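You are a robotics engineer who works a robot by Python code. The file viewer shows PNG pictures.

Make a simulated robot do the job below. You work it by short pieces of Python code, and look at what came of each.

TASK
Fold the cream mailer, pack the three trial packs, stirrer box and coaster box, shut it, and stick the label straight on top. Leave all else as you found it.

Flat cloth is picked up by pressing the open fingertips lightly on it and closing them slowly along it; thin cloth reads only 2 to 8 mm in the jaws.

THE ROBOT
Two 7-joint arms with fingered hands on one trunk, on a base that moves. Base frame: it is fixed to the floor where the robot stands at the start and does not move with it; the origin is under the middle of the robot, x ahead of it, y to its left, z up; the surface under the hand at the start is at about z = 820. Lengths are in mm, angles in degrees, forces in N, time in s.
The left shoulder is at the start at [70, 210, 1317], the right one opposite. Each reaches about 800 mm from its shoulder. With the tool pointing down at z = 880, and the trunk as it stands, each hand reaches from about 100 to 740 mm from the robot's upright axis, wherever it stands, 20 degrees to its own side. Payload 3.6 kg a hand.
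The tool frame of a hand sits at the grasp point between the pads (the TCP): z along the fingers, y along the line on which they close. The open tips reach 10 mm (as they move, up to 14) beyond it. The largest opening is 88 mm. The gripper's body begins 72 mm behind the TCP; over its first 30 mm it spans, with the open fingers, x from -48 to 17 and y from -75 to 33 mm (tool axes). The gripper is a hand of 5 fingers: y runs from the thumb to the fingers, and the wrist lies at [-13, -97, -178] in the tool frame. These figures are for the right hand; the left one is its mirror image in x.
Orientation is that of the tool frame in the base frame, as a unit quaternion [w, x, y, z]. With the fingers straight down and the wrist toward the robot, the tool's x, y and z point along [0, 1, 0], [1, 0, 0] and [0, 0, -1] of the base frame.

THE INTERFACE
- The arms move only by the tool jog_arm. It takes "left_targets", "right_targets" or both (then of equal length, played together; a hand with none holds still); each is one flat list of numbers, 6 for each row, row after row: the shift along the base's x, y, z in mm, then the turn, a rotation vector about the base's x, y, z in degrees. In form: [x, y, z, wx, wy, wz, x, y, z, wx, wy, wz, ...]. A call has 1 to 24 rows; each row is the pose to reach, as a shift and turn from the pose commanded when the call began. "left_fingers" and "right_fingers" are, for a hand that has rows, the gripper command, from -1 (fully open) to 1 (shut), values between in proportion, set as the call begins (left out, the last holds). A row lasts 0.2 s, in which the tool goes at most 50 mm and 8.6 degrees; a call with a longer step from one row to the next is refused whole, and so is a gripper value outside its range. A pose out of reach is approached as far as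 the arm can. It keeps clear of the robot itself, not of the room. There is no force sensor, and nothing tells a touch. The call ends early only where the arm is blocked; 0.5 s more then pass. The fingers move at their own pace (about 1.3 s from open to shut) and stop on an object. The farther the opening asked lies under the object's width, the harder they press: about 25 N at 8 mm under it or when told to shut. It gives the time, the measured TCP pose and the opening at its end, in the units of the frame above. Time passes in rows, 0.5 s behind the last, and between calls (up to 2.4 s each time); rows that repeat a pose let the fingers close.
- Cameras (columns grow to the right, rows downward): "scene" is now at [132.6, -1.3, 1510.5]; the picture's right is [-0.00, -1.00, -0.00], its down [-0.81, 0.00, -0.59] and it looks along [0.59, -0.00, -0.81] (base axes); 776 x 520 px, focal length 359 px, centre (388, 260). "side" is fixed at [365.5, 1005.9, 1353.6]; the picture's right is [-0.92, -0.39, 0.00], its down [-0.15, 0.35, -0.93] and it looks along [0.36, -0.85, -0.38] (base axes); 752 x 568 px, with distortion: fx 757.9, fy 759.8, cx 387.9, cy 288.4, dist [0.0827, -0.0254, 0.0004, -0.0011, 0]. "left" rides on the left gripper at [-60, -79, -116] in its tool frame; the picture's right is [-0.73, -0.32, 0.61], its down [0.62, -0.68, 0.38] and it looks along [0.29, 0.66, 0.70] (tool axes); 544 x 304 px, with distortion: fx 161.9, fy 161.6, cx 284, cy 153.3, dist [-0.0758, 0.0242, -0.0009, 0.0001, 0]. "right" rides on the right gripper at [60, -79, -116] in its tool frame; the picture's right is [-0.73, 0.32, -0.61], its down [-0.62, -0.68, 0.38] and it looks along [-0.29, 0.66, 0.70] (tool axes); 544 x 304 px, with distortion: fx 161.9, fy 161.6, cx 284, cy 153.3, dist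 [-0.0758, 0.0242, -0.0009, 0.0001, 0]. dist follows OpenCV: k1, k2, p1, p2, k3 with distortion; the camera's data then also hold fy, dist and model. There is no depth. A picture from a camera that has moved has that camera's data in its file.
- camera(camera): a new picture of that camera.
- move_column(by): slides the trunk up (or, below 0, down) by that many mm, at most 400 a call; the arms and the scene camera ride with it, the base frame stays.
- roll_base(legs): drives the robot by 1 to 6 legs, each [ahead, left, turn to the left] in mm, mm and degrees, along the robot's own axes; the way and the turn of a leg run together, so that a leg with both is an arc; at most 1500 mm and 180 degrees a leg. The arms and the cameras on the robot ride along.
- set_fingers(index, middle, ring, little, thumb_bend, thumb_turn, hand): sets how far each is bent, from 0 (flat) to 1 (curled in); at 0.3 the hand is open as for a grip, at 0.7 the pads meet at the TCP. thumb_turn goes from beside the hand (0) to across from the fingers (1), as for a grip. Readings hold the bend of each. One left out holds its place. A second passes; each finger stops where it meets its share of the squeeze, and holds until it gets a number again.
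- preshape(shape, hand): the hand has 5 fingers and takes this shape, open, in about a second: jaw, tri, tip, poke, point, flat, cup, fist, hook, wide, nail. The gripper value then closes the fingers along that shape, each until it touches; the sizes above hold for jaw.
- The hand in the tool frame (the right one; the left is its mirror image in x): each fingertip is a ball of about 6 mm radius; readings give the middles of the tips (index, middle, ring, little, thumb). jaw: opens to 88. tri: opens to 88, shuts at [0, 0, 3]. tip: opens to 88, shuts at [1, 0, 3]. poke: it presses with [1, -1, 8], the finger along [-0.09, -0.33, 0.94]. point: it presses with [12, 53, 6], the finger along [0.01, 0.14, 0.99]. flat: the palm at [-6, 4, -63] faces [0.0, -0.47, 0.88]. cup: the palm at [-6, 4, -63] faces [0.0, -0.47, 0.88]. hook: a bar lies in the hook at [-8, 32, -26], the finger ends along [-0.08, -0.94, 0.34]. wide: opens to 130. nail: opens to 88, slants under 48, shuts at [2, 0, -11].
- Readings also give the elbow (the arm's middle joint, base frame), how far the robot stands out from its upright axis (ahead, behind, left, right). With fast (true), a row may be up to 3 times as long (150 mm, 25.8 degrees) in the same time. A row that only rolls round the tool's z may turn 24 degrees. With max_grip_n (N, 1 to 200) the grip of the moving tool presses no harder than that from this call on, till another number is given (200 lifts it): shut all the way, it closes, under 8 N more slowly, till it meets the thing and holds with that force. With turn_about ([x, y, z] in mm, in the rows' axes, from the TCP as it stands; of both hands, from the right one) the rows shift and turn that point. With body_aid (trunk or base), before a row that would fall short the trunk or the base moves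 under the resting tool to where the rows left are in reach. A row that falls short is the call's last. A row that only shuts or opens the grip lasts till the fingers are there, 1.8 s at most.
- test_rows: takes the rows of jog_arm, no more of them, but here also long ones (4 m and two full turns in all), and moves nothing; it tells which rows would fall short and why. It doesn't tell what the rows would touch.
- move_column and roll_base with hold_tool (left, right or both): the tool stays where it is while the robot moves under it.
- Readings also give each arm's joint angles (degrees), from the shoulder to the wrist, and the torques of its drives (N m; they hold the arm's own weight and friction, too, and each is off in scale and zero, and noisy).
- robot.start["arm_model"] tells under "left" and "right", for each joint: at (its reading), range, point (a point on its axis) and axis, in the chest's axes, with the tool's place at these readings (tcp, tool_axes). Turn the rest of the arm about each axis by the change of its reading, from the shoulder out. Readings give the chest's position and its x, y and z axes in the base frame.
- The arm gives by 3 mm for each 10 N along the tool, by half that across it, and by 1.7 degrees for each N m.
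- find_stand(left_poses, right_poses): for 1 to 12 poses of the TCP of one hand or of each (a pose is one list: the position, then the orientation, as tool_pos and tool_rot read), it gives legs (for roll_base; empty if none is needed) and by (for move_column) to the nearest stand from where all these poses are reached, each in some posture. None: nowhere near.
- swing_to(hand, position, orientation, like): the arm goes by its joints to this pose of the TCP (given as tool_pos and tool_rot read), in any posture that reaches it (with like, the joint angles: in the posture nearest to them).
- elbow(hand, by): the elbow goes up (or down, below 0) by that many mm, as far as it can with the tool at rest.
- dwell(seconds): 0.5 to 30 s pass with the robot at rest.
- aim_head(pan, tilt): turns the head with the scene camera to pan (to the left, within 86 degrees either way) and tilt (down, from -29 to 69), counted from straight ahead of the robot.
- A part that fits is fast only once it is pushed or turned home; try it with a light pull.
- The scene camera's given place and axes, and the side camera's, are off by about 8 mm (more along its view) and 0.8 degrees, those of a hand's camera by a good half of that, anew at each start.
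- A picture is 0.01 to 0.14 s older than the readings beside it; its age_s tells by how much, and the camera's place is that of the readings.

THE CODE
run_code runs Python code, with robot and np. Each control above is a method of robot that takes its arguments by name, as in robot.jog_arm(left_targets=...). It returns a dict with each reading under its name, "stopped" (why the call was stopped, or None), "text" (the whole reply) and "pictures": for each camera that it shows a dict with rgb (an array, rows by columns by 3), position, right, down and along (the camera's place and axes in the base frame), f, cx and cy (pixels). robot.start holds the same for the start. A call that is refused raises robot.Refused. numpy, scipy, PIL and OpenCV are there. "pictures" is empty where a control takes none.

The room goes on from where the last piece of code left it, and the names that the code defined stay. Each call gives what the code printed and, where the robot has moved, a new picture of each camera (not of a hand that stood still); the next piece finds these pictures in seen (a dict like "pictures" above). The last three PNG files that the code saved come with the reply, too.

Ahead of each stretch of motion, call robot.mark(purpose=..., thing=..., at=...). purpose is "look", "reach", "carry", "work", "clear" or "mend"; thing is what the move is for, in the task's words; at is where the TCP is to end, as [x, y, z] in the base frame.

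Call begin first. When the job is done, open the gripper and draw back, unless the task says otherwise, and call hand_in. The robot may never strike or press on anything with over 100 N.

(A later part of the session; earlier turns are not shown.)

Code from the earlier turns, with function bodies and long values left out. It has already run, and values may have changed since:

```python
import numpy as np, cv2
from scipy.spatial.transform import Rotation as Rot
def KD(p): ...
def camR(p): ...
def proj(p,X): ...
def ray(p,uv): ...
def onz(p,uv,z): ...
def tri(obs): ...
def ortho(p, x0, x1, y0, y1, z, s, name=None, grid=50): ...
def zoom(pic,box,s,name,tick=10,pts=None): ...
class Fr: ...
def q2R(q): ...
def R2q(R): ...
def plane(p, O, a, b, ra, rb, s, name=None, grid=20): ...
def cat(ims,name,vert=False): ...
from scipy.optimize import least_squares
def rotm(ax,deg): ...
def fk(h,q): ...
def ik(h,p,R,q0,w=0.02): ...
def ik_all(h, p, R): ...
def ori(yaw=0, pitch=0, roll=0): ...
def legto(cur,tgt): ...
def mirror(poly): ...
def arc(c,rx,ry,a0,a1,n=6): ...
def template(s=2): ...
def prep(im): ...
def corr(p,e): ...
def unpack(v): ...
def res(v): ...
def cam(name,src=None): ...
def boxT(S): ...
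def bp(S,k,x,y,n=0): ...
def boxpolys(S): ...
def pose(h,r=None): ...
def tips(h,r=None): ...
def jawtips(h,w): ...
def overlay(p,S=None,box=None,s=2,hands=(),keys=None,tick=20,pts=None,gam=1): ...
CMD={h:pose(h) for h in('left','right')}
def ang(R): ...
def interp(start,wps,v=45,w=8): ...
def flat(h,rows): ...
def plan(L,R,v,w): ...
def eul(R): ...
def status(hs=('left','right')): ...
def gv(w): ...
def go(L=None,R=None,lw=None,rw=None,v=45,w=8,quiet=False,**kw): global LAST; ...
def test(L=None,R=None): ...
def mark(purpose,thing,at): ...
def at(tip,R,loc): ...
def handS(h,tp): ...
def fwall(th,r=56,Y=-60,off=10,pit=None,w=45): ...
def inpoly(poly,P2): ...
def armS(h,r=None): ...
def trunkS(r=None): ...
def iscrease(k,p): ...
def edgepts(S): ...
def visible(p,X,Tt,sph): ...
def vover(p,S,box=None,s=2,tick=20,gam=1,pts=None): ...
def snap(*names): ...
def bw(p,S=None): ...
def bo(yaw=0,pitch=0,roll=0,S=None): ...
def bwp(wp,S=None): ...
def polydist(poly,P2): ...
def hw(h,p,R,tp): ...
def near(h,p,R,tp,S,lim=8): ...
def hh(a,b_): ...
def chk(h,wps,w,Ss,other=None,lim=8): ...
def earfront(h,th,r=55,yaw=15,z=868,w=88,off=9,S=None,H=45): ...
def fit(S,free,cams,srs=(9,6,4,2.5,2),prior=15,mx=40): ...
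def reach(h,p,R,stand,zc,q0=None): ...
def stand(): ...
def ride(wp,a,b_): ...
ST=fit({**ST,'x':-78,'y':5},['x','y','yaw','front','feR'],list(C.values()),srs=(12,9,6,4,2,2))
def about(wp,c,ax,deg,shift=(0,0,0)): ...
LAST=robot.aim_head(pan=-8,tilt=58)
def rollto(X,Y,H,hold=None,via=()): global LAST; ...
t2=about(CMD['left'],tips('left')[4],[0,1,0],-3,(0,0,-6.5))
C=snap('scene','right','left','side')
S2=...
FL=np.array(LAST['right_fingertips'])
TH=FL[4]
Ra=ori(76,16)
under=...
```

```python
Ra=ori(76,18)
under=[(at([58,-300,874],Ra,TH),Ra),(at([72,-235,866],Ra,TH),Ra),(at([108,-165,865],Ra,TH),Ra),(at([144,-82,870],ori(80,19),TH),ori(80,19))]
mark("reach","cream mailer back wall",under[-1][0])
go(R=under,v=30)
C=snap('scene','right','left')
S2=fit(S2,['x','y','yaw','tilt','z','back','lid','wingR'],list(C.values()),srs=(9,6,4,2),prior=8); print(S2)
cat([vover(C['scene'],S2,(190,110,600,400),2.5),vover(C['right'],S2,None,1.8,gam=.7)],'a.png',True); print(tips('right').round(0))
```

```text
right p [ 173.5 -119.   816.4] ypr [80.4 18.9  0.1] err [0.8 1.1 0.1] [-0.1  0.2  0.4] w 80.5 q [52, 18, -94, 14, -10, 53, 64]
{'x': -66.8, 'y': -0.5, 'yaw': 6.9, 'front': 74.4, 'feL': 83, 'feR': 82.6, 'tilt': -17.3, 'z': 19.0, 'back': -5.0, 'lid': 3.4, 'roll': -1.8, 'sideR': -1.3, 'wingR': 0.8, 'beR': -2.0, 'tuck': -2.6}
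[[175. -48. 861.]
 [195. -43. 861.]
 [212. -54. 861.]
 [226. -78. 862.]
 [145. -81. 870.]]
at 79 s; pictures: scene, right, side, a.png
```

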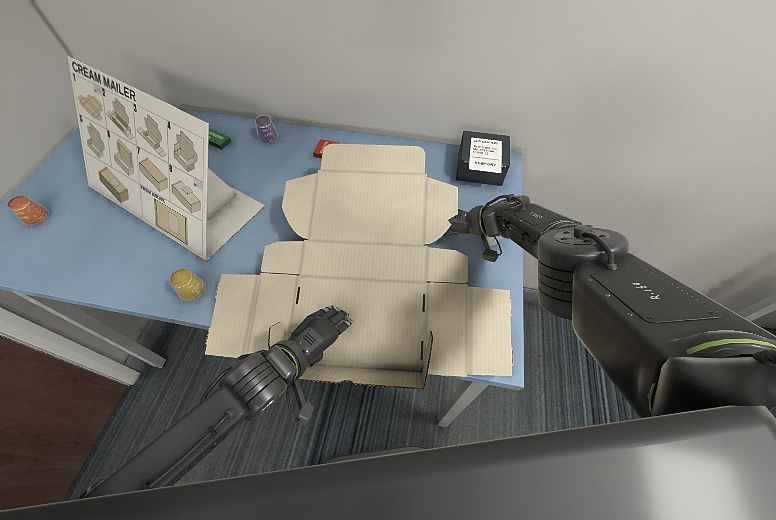

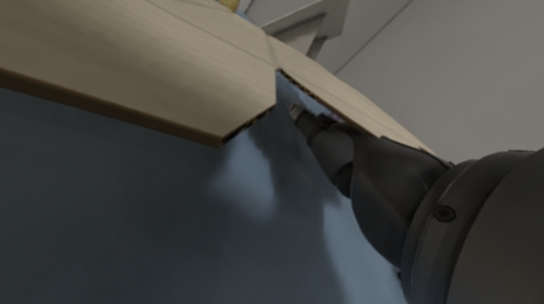

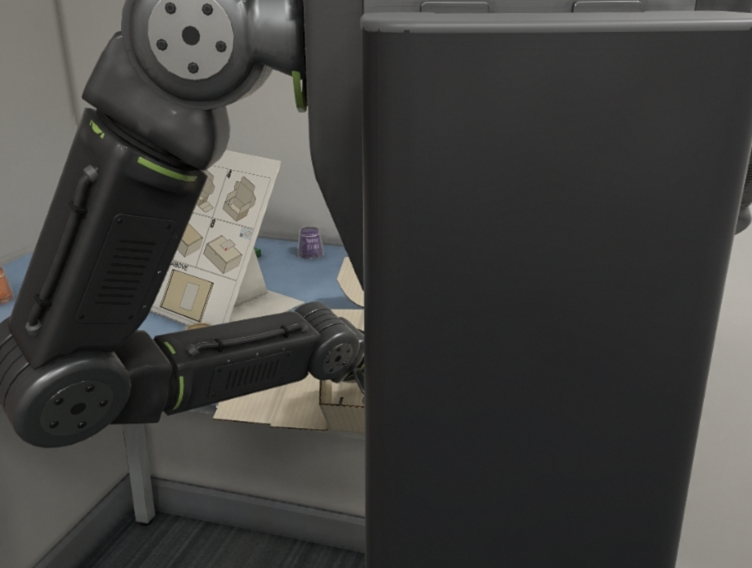

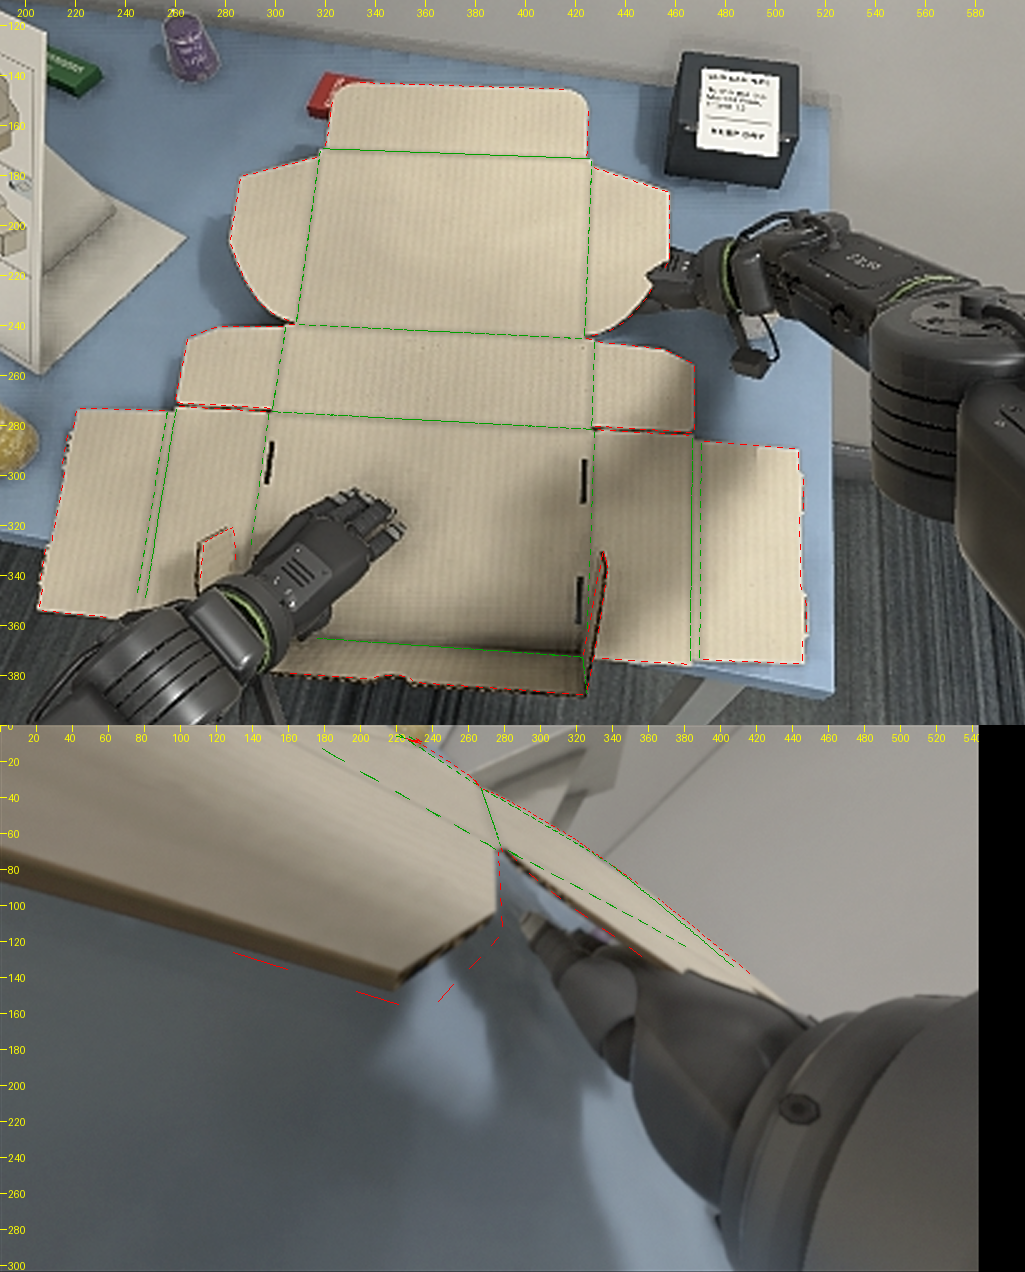

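```python
ST={'x':-65,'y':-0.7,'yaw':6.9,'front':73,'feL':83,'feR':83}
def backp(th,r=125,Y=-100,yaw=76,pit=18,lid=0,S=None):
    S=S or ST; k='lid' if r>78 else 'back'
    tip=bp({**S,'back':th,'lid':lid},k,87+r,Y,-9); R=bo(yaw,pit,S=S); return at(tip,R,TH),R
hold=(bw([-5,-20,827]),bo(-32,-2))
E0=[-125,0,820]
wl=[(CMD['left'][0]+[2,0,20],CMD['left'][1]),about((hold[0]+[0,0,20],hold[1]),E0,[0,1,0],-16)]
wl2=[about((hold[0]+[0,0,4],hold[1]),E0,[0,1,0],-a) for a in(14,9,4)]+[hold]
chk('left',wl+wl2[:1],88,S2,lim=6)
wr=[backp(t,yaw=74) for t in(30,35,40,44)]
chk('right',wr,FL,[{**ST,'back':t} for t in(30,35,40,44)],lim=6)
mark("work","cream mailer back wall",wr[-1][0])
go(L=wl,v=30)
go(L=wl2,R=wr,v=25)
C=snap('scene','right','left')
S2=fit({**ST,'back':44},['x','y','yaw','back','lid','wingR'],list(C.values()),srs=(12,9,6,4,2),prior=8); print(S2)
cat([vover(C['scene'],S2,(190,80,600,400),2.5),vover(C['right'],S2,None,1.8,gam=.7)],'a.png',True); print(tips('left').round(0))
```

```text
0 [-110   44  852] [] | hands middle/thumb 222
1 [-77 -21 862] [] | hands ring/thumb 166
2 [-72 -21 845] ['base:ring+-7'] | hands ring/thumb 161
0 [ 174 -115  823] ['lid:index--8', 'wingR:palm+-14'] | hands thumb/middle 223
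1 [ 169 -115  833] ['lid:index--6', 'wingR:palm+-15'] | hands thumb/middle 220
2 [ 163 -116  842] ['lid:index--4', 'wingR:palm+-14'] | hands thumb/middle 217
3 [ 158 -117  849] ['lid:index--2', 'wingR:palm--14'] | hands thumb/middle 213
left p [-79.1 -19.4 861.1] ypr [-24.3  12.7   6.9] err [-1.9  1.8 -0.7] [ 0.1 -0.2 -0.1] w 80.9 q [-1, 19, -47, 109, -2, -46, 10]
left p [-67.1 -20.6 831.9] ypr [-24.8  -0.7   0.2] err [0.5 0.5 4.9] [-0.3 -1.2  0.3] w 79.9 q [9, 15, -48, 99, 12, -57, 7]
right p [ 156.9 -116.7  847.5] ypr [80.9 17.8 -0.2] err [-1.1 -0.2 -1.2] [-0.2 -0.2 -0. ] w 80.5 q [57, 34, -98, 48, -14, 36, 72]
{'x': -63.8, 'y': 1.5, 'yaw': 7.8, 'front': 73, 'feL': 83, 'feR': 83, 'back': 45.9, 'lid': 2.4, 'wingR': 10.7}
[[ -23.  -46.  829.]
 [ -17.  -32.  829.]
 [ -12.  -21.  831.]
 [  -8.   -8.  849.]
 [-113.    0.  832.]]
at 84 s; pictures: scene, right, left, side, a.png
```

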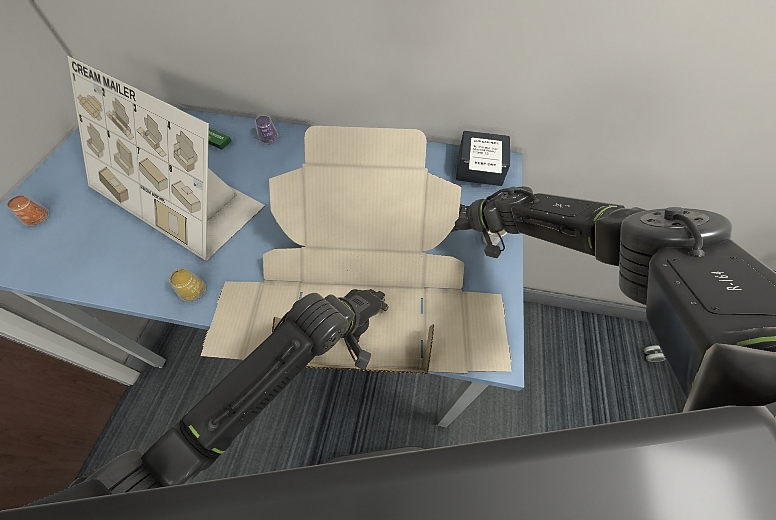

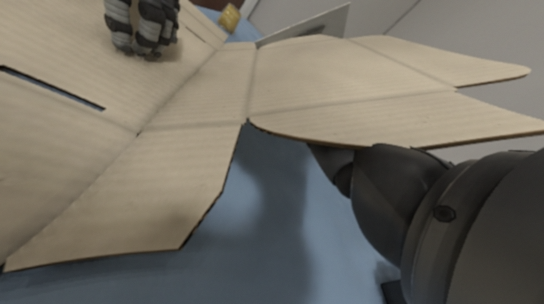

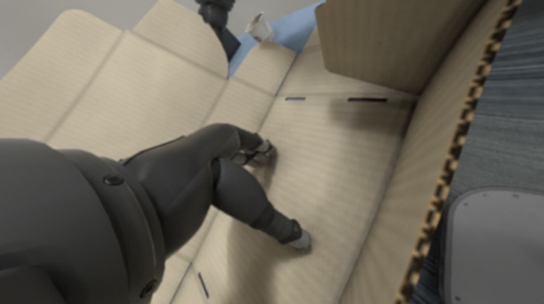

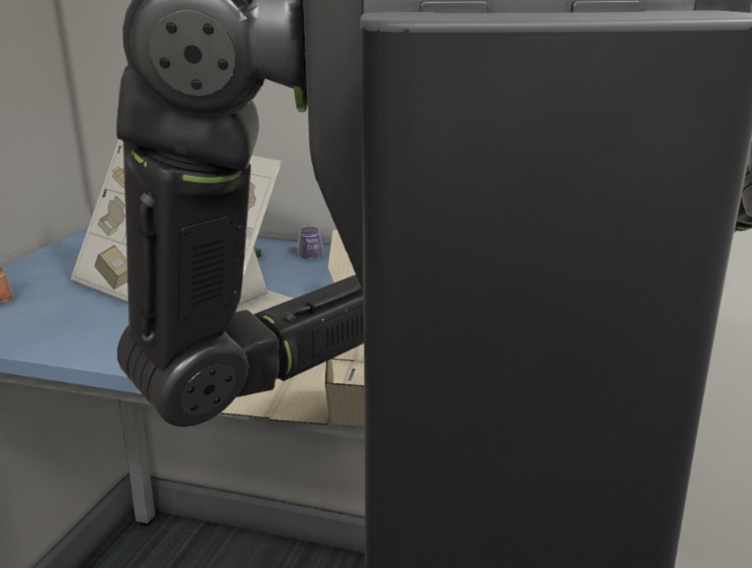

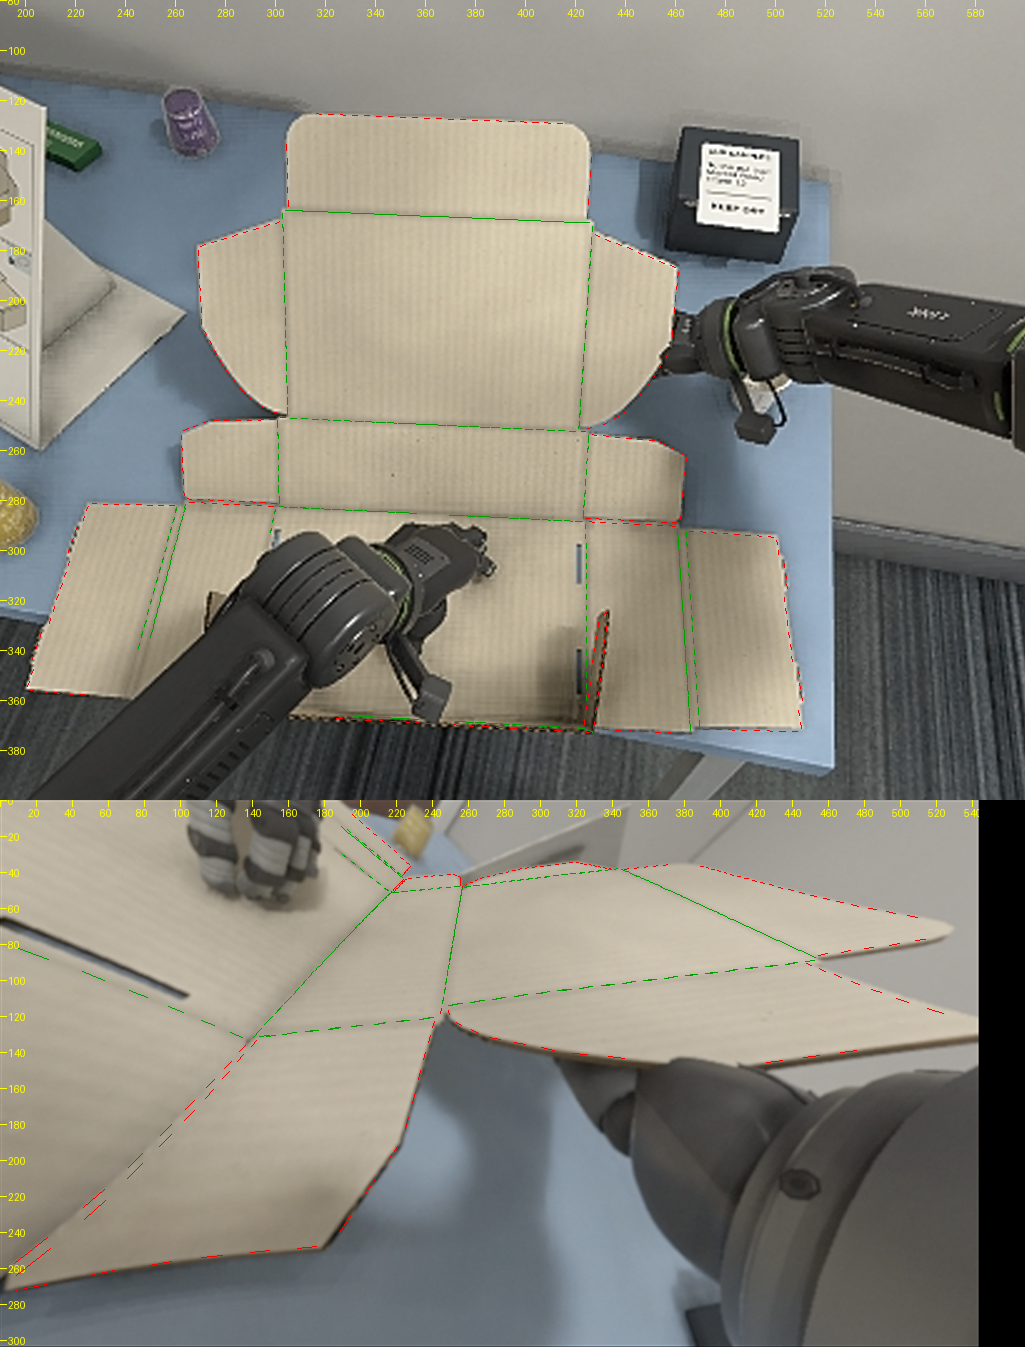

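```python
ST.update(x=-63.8,y=1.5,yaw=7.8)
tt=[(55,130),(67,138),(80,145),(90,150),(98,150)]
wr=[backp(t,r,yaw=78,pit=16,lid=2) for t,r in tt]
chk('right',wr,FL,[{**ST,'back':t,'lid':2} for t,r in tt],lim=6)
print(near('left',*CMD['left'],LAST['left_fingertips'],{**ST,'back':98,'lid':4},30))
mark("work","cream mailer back wall",wr[-1][0])
go(R=wr,v=25)
C=snap('scene','right','left')
S2=fit({**ST,'back':96,'lid':3,'wingR':8},['x','y','yaw','back','lid','wingR'],list(C.values()),srs=(12,9,6,4,2),prior=8); print(S2)
I1=vover(C['scene'],S2,(190,80,600,400),2)
go(R=[backp(t,145,yaw=78,pit=16,S=S2) for t in(82,66,52)],v=30)
C=snap('scene','right','left')
S2=fit({**S2,'back':53,'lid':2},['x','y','yaw','back','lid','wingR'],list(C.values()),srs=(12,9,6,4,2),prior=8); print(S2)
cat([I1,vover(C['scene'],S2,(190,80,600,400),2)],'a.png',True)
```

```text
0 [ 148 -113  872] ['lid:thumb-0', 'wingR:palm--15'] | hands thumb/middle 135
1 [ 128 -115  894] ['lid:thumb-1', 'wingR:palm--8'] | hands thumb/middle 129
2 [ 100 -119  911] ['lid:thumb-1', 'wingR:palm--0'] | hands thumb/middle 120
3 [  75 -123  920] ['lid:thumb-0', 'wingR:thumb-3'] | hands thumb/palm 110
4 [  54 -126  919] ['lid:thumb-0', 'wingR:thumb-4'] | hands thumb/palm 97
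['base:index+-6', 'back:little+20', 'lid:little+23', 'table:index -3']
right p [  53.2 -124.3  919.8] ypr [85.7 15.9  0.1] err [-0.6  1.2  0.5] [-0.1  0.1 -0.1] w 80.5 q [72, 54, -113, 94, -24, 16, 86]
{'x': -64.1, 'y': 0.0, 'yaw': 8.1, 'front': 73, 'feL': 83, 'feR': 83, 'back': 97.4, 'lid': 2.2, 'wingR': 0.7}
right p [ 161.5 -111.2  877.8] ypr [86.1 15.7 -0.1] err [-2.4 -0.4 -0.5] [-0.3 -0.1 -0. ] w 80.5 q [63, 34, -103, 50, -18, 40, 77]
{'x': -63.5, 'y': 0.2, 'yaw': 7.8, 'front': 73, 'feL': 83, 'feR': 83, 'back': 55.4, 'lid': 0.4, 'wingR': 3.5}
at 91 s; pictures: scene, right, side, a.png
```

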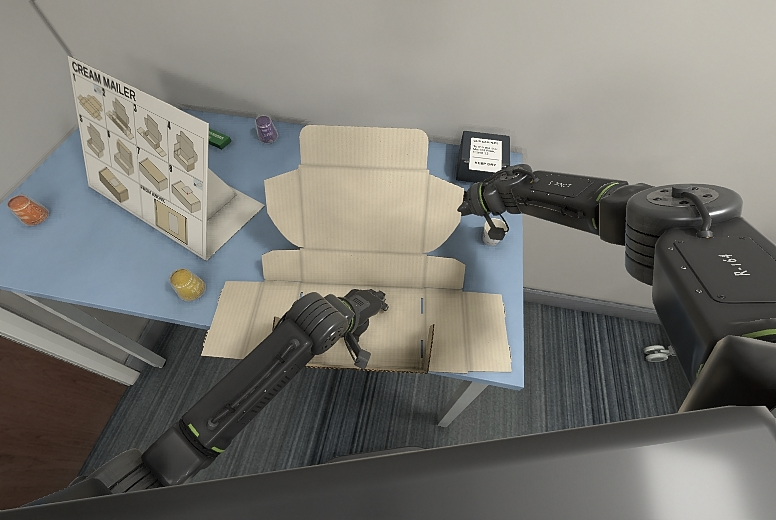

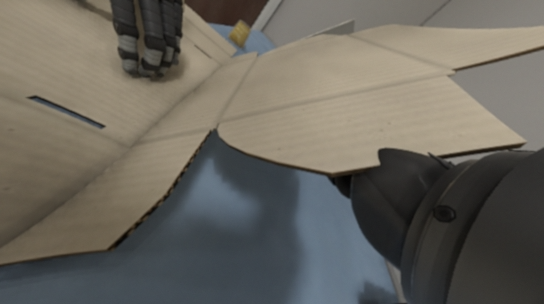

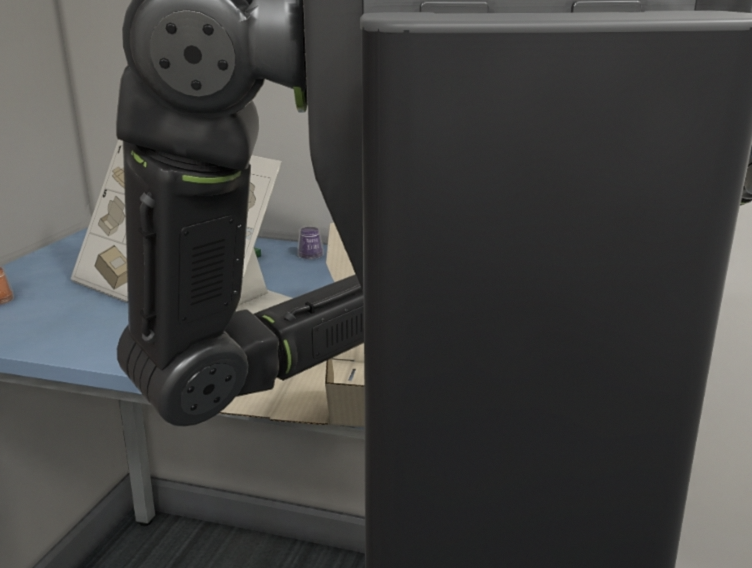

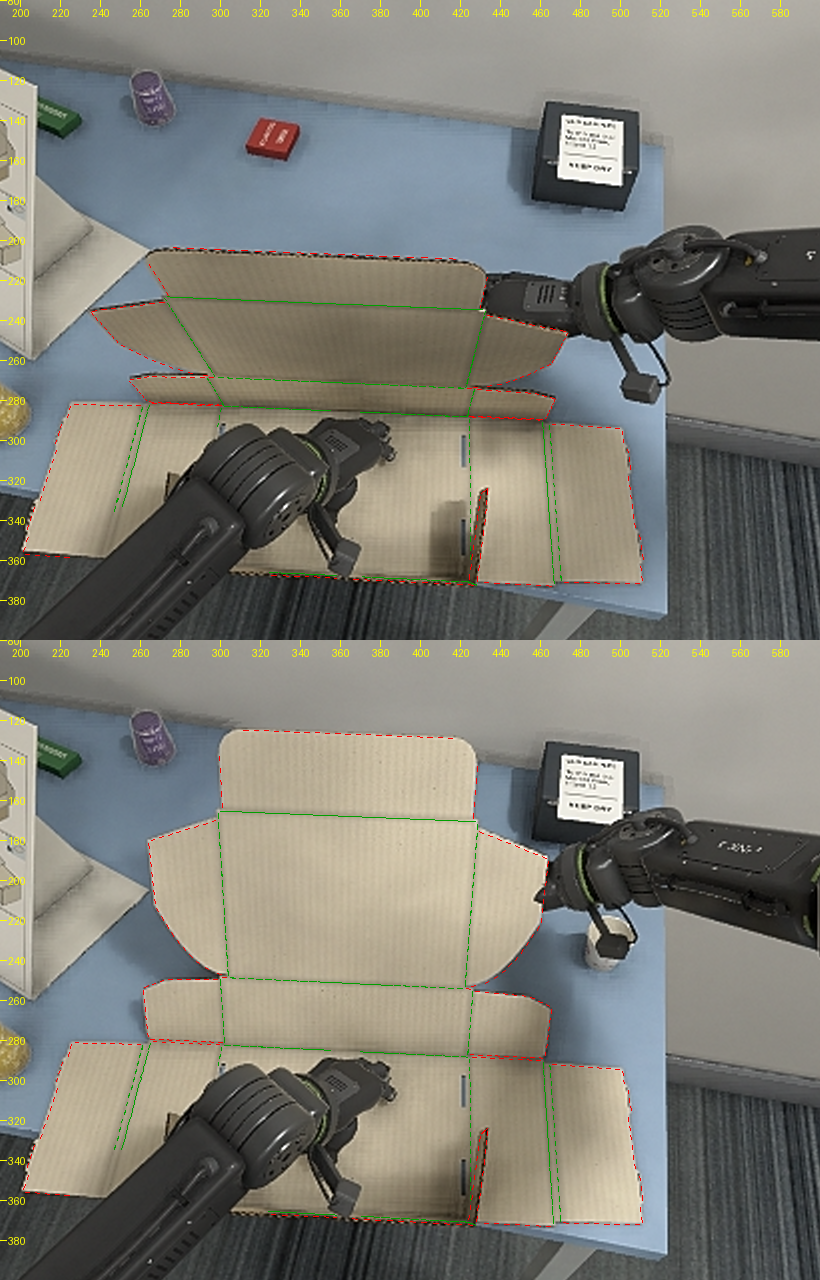

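```python
ST.update(x=-63.5,y=0.2,yaw=7.8,back=55,lid=1)
hold2=(bw([24,256,826]),bo(-18,-2.5))
wl=[(CMD['left'][0]+[0,0,55],CMD['left'][1]),(bw([5,40,935]),bo(-28,0)),(bw([20,200,935]),bo(-20,0)),(hold2[0]+[0,0,60],hold2[1]),(hold2[0]+[0,0,16],hold2[1]),(*hold2,8)]
chk('left',interp(CMD['left'],wl),88,ST,lim=12)
for t in(110,125,135,145): print(t,near('left',*hold2,jawtips('left',88),{**ST,'back':t,'lid':3},25))
tt=[(70,148),(85,150),(100,150),(112,148),(124,142),(134,135),(144,128)]
wr=[backp(t,r,yaw=79,pit=16,lid=2) for t,r in tt]
chk('right',wr,FL,[{**ST,'back':t,'lid':2} for t,r in tt],lim=15)
print([reach('right',*w,stand(),1316,LAST['right_joint angles']) for w in wr[-2:]],reach('left',*hold2,stand(),1316))
```

```text
0 [-68 -21 854] [] | hands middle/thumb 144
1 [-68 -21 882] [] | hands middle/thumb 141
2 [-66  10 908] [] | hands middle/thumb 148
3 [-64  41 935] [] | hands index/thumb 162
4 [-66  81 935] [] | hands index/thumb 188
5 [-67 121 935] [] | hands index/index 216
6 [-69 161 935] [] | hands index/index 244
7 [-71 201 935] [] | hands index/index 276
8 [-73 229 910] [] | hands index/index 297
9 [-74 257 886] [] | hands index/index 322
10 [-74 257 842] ['innL:middle+8', 'table:middle 11'] | hands index/index 324
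11 [-74 257 834] ['innL:middle+-0', 'table:middle 3'] | hands index/index 325
12 [-74 257 826] ['stripL:index+11', 'innL:index+-7', 'table:middle -5'] | hands index/index 326
110 ['beL:index+12', 'sideL:index+18', 'stripL:index+11', 'innL:index+-7', 'table:middle -5']
125 ['beL:index-13', 'sideL:index+18', 'stripL:index+11', 'innL:index+-7', 'table:middle -5']
135 ['beL:index-14', 'sideL:index+18', 'stripL:index+11', 'innL:index+-7', 'wingL:cam+18', 'table:middle -5']
145 ['beL:index-15', 'sideL:index+18', 'stripL:index+11', 'innL:index+-7', 'wingL:cam-22', 'table:middle -5']
0 [ 125 -117  907] ['lid:thumb-0', 'wingR:palm--5'] | hands thumb/middle 136
1 [  89 -122  919] ['lid:thumb-0', 'wingR:thumb-3'] | hands index/little 118
2 [  50 -127  919] ['lid:thumb-0', 'wingR:thumb-4'] | hands index/palm 93
3 [  20 -131  909] ['lid:thumb-1', 'wingR:thumb-5'] | hands index/palm 67
4 [  -4 -134  891] ['lid:thumb-1', 'wingR:thumb-5'] | hands index/palm 43
5 [ -19 -136  872] ['lid:thumb-1', 'wingR:thumb-5'] | hands index/index 23
6 [ -29 -138  851] ['lid:thumb-1', 'feR:thumb+12', 'wingR:thumb-5'] | hands index/index 9
[(np.float64(43.346359436566786), [41, 58, -85, 101, -64, 16, 109]), (np.float64(45.4775825486754), [37, 57, -84, 99, -61, 15, 103])] (np.float64(46.541554925906986), [25, 51, -58, 91, 44, -34, 13])
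at 91 s; pictures: none, as the robot has not moved
```

```python
mark("reach","cream mailer left flap",hold2[0])
go(L=wl)
C=snap('scene','right')
ST=fit(ST,['x','y','yaw','back'],list(C.values()),srs=(6,4,2),prior=8); print(ST,tips('left').round(0))
wr=[backp(t,r,yaw=79,pit=16,lid=2) for t,r in tt]
mark("work","cream mailer back wall",wr[-1][0])
go(R=wr,v=22)
C=snap('scene','right','left')
S2=fit({**ST,'back':142,'lid':3,'wingR':1},['x','y','yaw','back','lid','front'],list(C.values()),srs=(12,9,6,4,2),prior=8); print(S2)
cat([vover(C['scene'],S2,(160,230,600,480),2.3),vover(C['right'],S2,None,1.8,gam=.7)],'a.png',True); status()
```

```text
left p [-75.7 258.5 832.7] ypr [-10.5  -1.4   0.2] err [-1.2  1.5  6.7] [-0.  -1.1 -0.3] w 80.3 q [7, 38, -26, 92, 43, -47, -9]
{'x': -68.1, 'y': 2.3, 'yaw': 6.0, 'front': 73, 'feL': 83, 'feR': 83, 'back': 52.5, 'lid': 1} [[ -27.  245.  829.]
 [ -26.  258.  830.]
 [ -23.  272.  831.]
 [ -22.  285.  849.]
 [-125.  268.  833.]]
right p [ -38.5 -137.1  848.2] ypr [85.1 15.7 -0.2] err [-0.  -0.4 -2.6] [-0.3 -0.1  0.1] w 80.5 q [50, 56, -103, 100, -27, 6, 75]
{'x': -76.0, 'y': 15.0, 'yaw': 6.7, 'front': 82.9, 'feL': 83, 'feR': 83, 'back': 129.1, 'lid': 21.4, 'wingR': 1}
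left p [-72.8 257.1 832.4] ypr [-10.5  -0.8   0.2] err [ 1.7 -0.   6.4] [-0.1 -1.7 -0.3] w 80.6 q [7, 38, -26, 92, 43, -46, -10]
right p [ -38.5 -137.1  848.2] ypr [85.1 15.7 -0.2] err [-0.  -0.4 -2.6] [-0.3 -0.1  0.1] w 80.5 q [50, 56, -103, 100, -27, 6, 75]
at 99 s; pictures: scene, right, left, side, a.png
```

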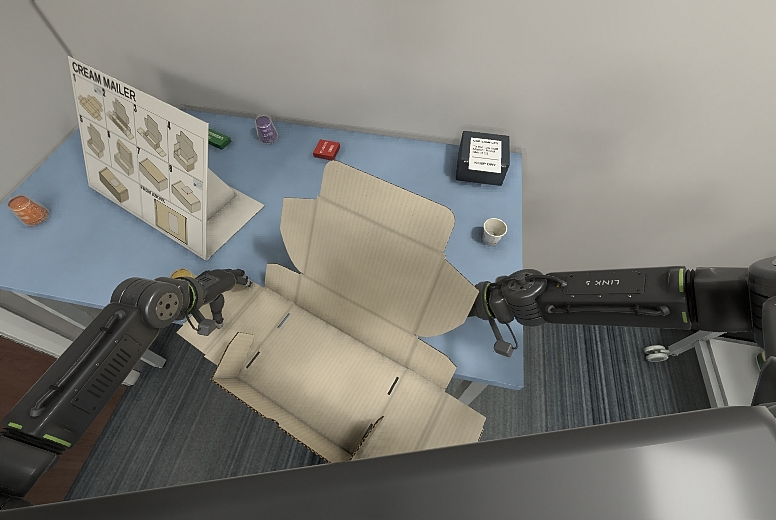

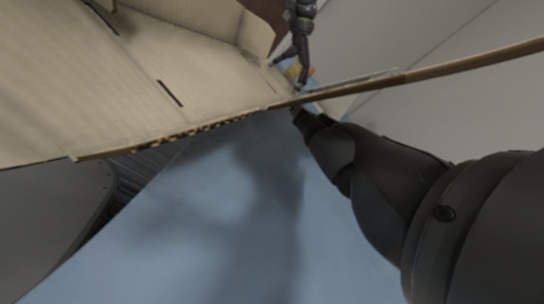

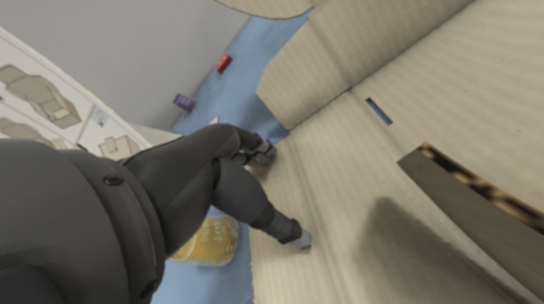

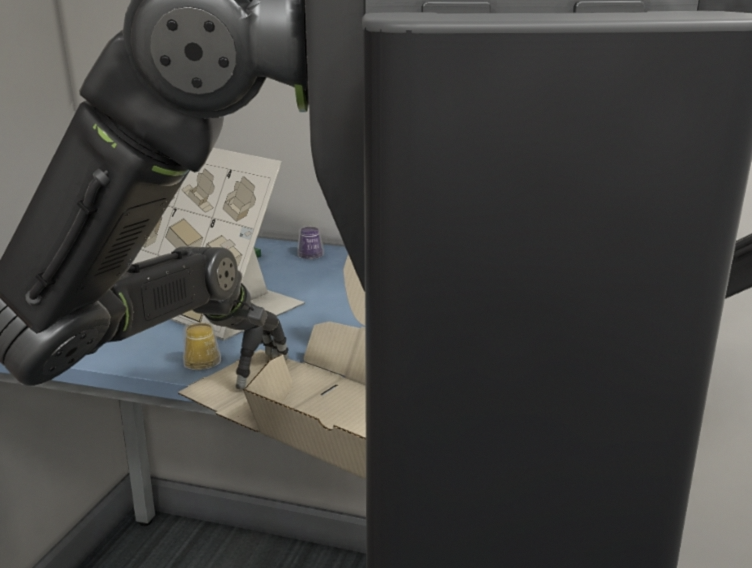

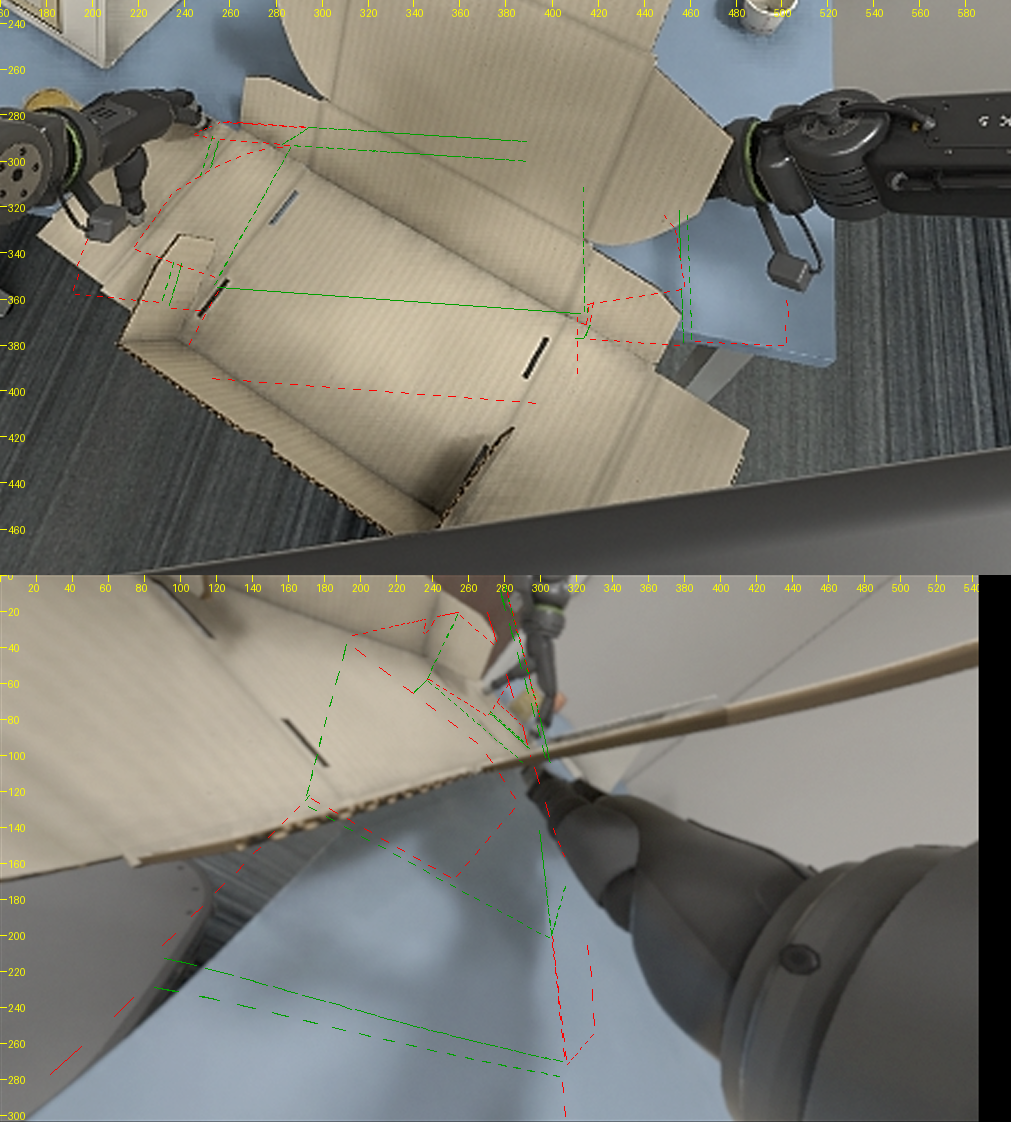

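```python
C={n:cam(n) for n in('scene','right','left','side')}
def kpfit(S,free,obs):
    def f(v):
        Q={**S,**dict(zip(free,v))}; return np.concatenate([proj(p,bp(Q,*k))[0]-uv for p,k,uv in obs]+[(v-[S.get(k,0) for k in free])/40])
    s=least_squares(f,[S.get(k,0) for k in free],loss='soft_l1'); print('res',np.abs(s.fun[:2*len(obs)]).max().round(1))
    return {**S,**dict(zip(free,[round(float(x),1) for x in s.x]))}
sc=C['scene']
S2=kpfit({**ST,'x':-170,'y':40,'yaw':-18,'back':60},['x','y','yaw','back'],[(sc,('base',46,126),(283,320)),(sc,('base',-46,126),(252.5,360)),(sc,('base',46,-126),(393,385.5)),(sc,('lid',333,121),(317,199)),(sc,('lid',333,-121),(444,255)),(sc,('innR',81,-293),(486,418))])
S2=fit(S2,['x','y','yaw','back','lid','front','tilt','roll','z','sideL','sideR','feL','feR'],list(C.values()),srs=(6,4,2,2),prior=8); print(S2)
cat([vover(C['scene'],S2,(160,140,600,480),2.3),vover(C['side'],S2,(150,280,400,480),2.5,gam=.7)],'a.png',True)
print(tips('left').round(0),tips('right').round(0)); print(LAST['left_bend'])
for k,x,y in[('base',87,-130),('base',87,130),('base',-87,130),('base',-87,-130),('innR',81,-293),('innL',81,293),('innL',-81,293),('lid',333,-120),('wingR',240,-190),('beR',149,-212)]: print(k,x,y,bp(S2,k,x,y).round(0))
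print(near('right',*pose('right'),FL,S2,25),near('left',*pose('left'),LAST['left_fingertips'],S2,15))
```

```text
res 2.3
{'x': -169.8, 'y': 45.4, 'yaw': -19.5, 'front': 72.0, 'feL': 83.3, 'feR': 81.7, 'back': 61.1, 'lid': -1.2, 'tilt': 0.5, 'roll': -0.5, 'z': -0.1, 'sideL': 1.1, 'sideR': 0.5}
[[ -24.  244.  829.]
 [ -23.  257.  828.]
 [ -20.  270.  831.]
 [ -19.  284.  849.]
 [-122.  266.  832.]] [[ -42.  -64.  889.]
 [ -23.  -57.  888.]
 [  -6.  -66.  889.]
 [  11.  -88.  896.]
 [ -70. -100.  899.]]
[0.31, 0.31, 0.3, 0.3, 0.34, 0.97]
base 87 -130 [-131. -106.  822.]
base 87 130 [-44. 139. 820.]
base -87 130 [-208.  197.  821.]
base -87 -130 [-295.  -48.  823.]
innR 81 -293 [-191. -258.  825.]
innL 81 293 [  4. 295. 821.]
innL -81 293 [-148.  349.  823.]
lid 333 -120 [ -11. -136. 1034.]
wingR 240 -190 [ -79. -187.  955.]
beR 149 -212 [-130. -193.  877.]
['back:thumb-11', 'lid:thumb-0', 'beR:thumb-24', 'wingR:thumb-7'] ['sideL:thumb+9', 'stripL:thumb+4', 'innL:middle+-0', 'table:middle 2']
at 99 s; pictures: a.png
```

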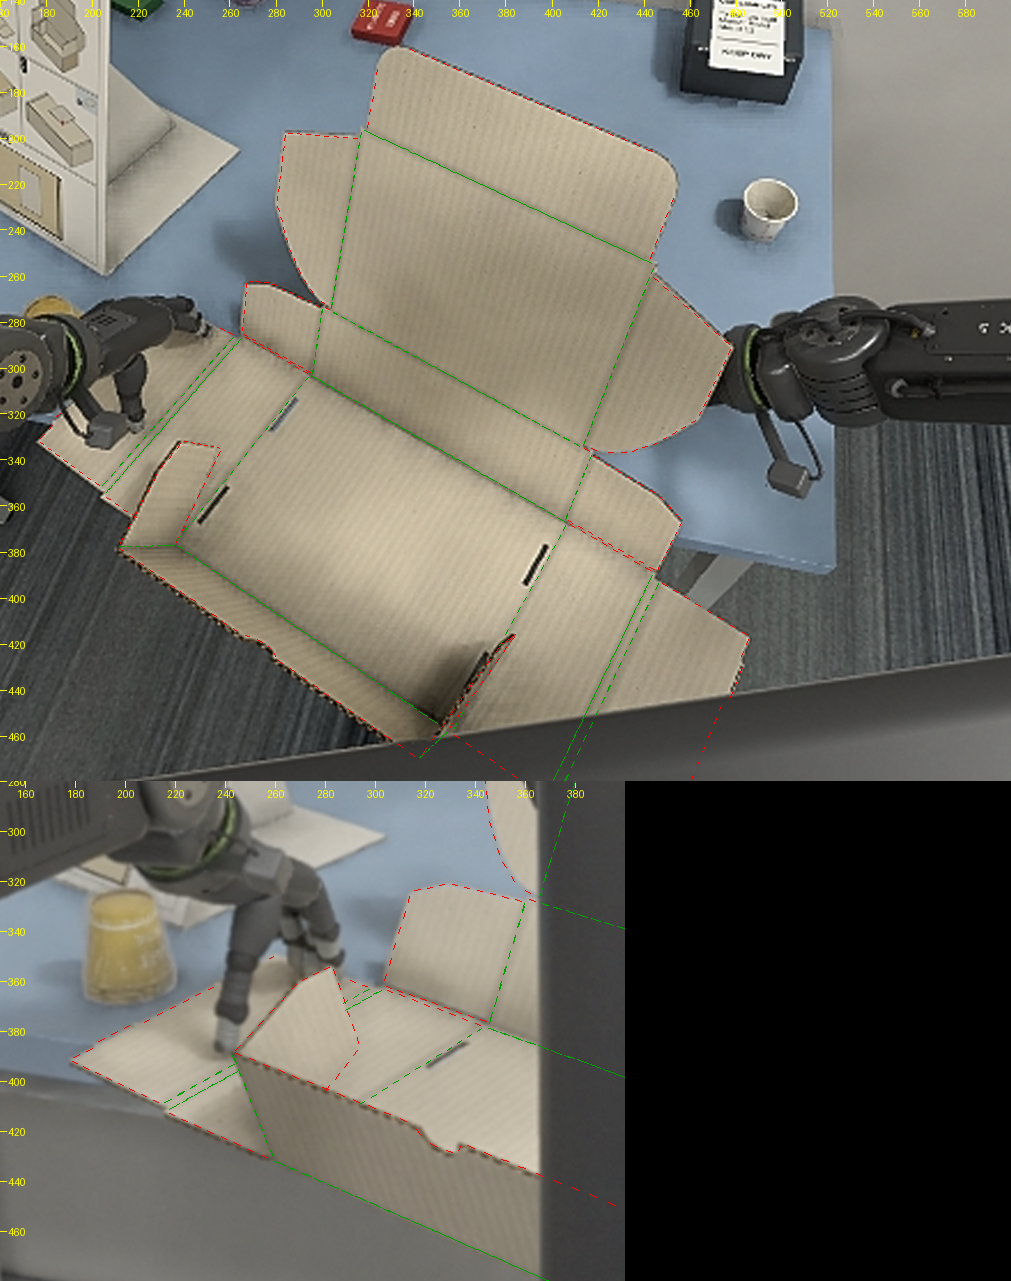

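```python
ST={'x':-169.8,'y':45.4,'yaw':-19.5,'front':72,'feL':83,'feR':82,'back':47}
def bl(p,S=None):
    S=S or ST; return rotm([0,0,1],-S['yaw'])@(np.array(p,float)-[S['x'],S['y'],0])
piv=np.array([-23,252,0.]); print(bl(piv))
def swung(a,S=None):
    S=dict(S or ST); c=piv+rotm([0,0,1],a)@(np.array([S['x'],S['y'],0])-piv); S.update(x=c[0],y=c[1],yaw=S['yaw']+a); return S
RING=FL[2]
def rp(loc,yaw,pit,tip=TH,S=None): R=bo(yaw,pit,S=S); return at(bw(loc,S),R,tip),R
w1=[rp([172,-125,898],103,16),rp([180,-215,905],98,14),rp([150,-262,910],92,10),rp([60,-262,905],87,5),rp([5,-230,880],84,2),rp([68,-122,836],82,0,RING)]
chk('right',interp(CMD['right'],w1,30),FL,ST,lim=10)
angs=[0,5,10,15,20.5]
w2=[rp([88,-120,833],82,0,RING,swung(a)) for a in angs]
chk('right',w2,FL,[swung(a) for a in angs],lim=10)
print(swung(19.5)); print([reach('right',*w,stand(),1316,LAST['right_joint angles']) for w in w1+w2[-1:]])
```

```text
[ 69.42 243.75   0.  ]
0 [ -29 -153  848] ['lid:thumb+-8', 'wingR:thumb--8'] | hands middle/index 301
1 [ -19 -169  846] ['lid:thumb-2', 'wingR:thumb-1'] | hands middle/index 318
2 [ -25 -192  848] ['wingR:thumb-2'] | hands index/cam 340
3 [ -32 -215  850] ['wingR:thumb-2'] | hands index/cam 359
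4 [ -39 -238  852] ['wingR:index-6'] | hands index/cam 378
5 [ -45 -261  854] [] | hands index/cam 398
6 [ -62 -274  857] [] | hands index/cam 406
7 [ -78 -287  859] [] | hands index/cam 415
8 [ -95 -301  862] [] | hands index/cam 425
9 [-117 -295  862] [] | hands index/cam 416
10 [-140 -289  861] [] | hands index/cam 407
11 [-163 -282  861] [] | hands index/cam 400
12 [-186 -276  861] [] | hands middle/cam 394
13 [-201 -261  853] [] | hands middle/cam 380
14 [-216 -246  846] [] | hands middle/cam 368
15 [-231 -230  838] [] | hands middle/cam 356
16 [-223 -204  831] [] | hands index/cam 333
17 [-215 -178  824] [] | hands index/cam 310
18 [-208 -152  816] ['base:middle+4', 'feR:thumb-7'] | hands index/cam 288
0 [-188 -157  813] ['base:middle+1', 'back:ring+-0', 'beR:little+-6', 'sideR:ring+10', 'table:ring 7'] | hands index/cam 293
1 [-152 -170  813] ['base:middle+1', 'back:ring+-0', 'beR:little+-6', 'sideR:ring+10', 'table:middle 4'] | hands index/cam 304
2 [-115 -180  813] ['base:middle+1', 'back:ring+-0', 'beR:little+-6', 'sideR:ring+10', 'table:middle 4'] | hands index/cam 316
3 [ -77 -186  813] ['base:middle+1', 'back:ring+-0', 'beR:little+-6', 'sideR:ring+10', 'table:middle 4'] | hands index/cam 328
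4 [ -35 -189  813] ['base:middle+1', 'back:ring+-0', 'beR:little+-6', 'sideR:ring+10', 'table:middle 4'] | hands middle/index 331
{'x': np.float64(-92.41527377463474), 'y': np.float64(8.247421004838372), 'yaw': 0.0, 'front': 72, 'feL': 83, 'feR': 82, 'back': 47}
[(np.float64(46.83047087948751), [31, 60, -78, 97, -54, 16, 95]), (np.float64(40.475170405322984), [13, 73, -65, 104, -36, 16, 76]), (np.float64(30.32416101418349), [2, 82, -64, 114, 9, 6, 33]), (np.float64(16.0905197342763), [-5, 81, -70, 128, -41, -18, 78]), (np.float64(14.90273562559807), [-7, 69, -73, 129, -29, -32, 61]), (np.float64(20.751788249024656), [-5, 51, -67, 123, -10, -42, 40]), (np.float64(29.654659640412547), [18, 55, -61, 99, -110, 32, 142])]
at 99 s; pictures: none, as the robot has not moved
```

```python
w1=[rp([176,-115,897],103,16),rp([184,-215,905],98,14),rp([150,-264,910],92,10),rp([60,-264,905],88,5),rp([8,-228,880],87,2),rp([66,-112,838],87,0,RING)]
chk('right',w1[-2:],FL,ST,lim=12)
mark("mend","cream mailer",w1[-1][0])
go(R=w1,v=35)
C=snap('scene','right','left')
S2=fit(ST,['x','y','yaw','back','tilt','roll','z'],list(C.values()),srs=(9,6,4,2),prior=8); print(S2)
cat([vover(C['scene'],S2,(160,140,600,480),2.3),vover(C['right'],S2,None,1.8,gam=.7)],'a.png',True); print(bl(tips('right')[2],S2))
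```

```text
0 [-224 -229  838] [] | hands middle/cam 352
1 [-201 -147  818] ['base:middle+6', 'back:little+12', 'feR:thumb+7', 'beR:little+12'] | hands index/cam 280
right p [-200.3 -146.7  816.9] ypr [67.5 -0.1 -0.1] err [ 0.7  0.8 -1.5] [-0.1 -0.1  0. ] w 80.5 q [-18, 44, -46, 122, 8, -41, 10]
{'x': -172.0, 'y': 46.8, 'yaw': -19.9, 'front': 72, 'feL': 83, 'feR': 82, 'back': 36.8, 'tilt': 0.3, 'roll': -0.2, 'z': 1.6}
[  69.63 -111.12  836.44]
at 104 s; pictures: scene, right, side, a.png
```

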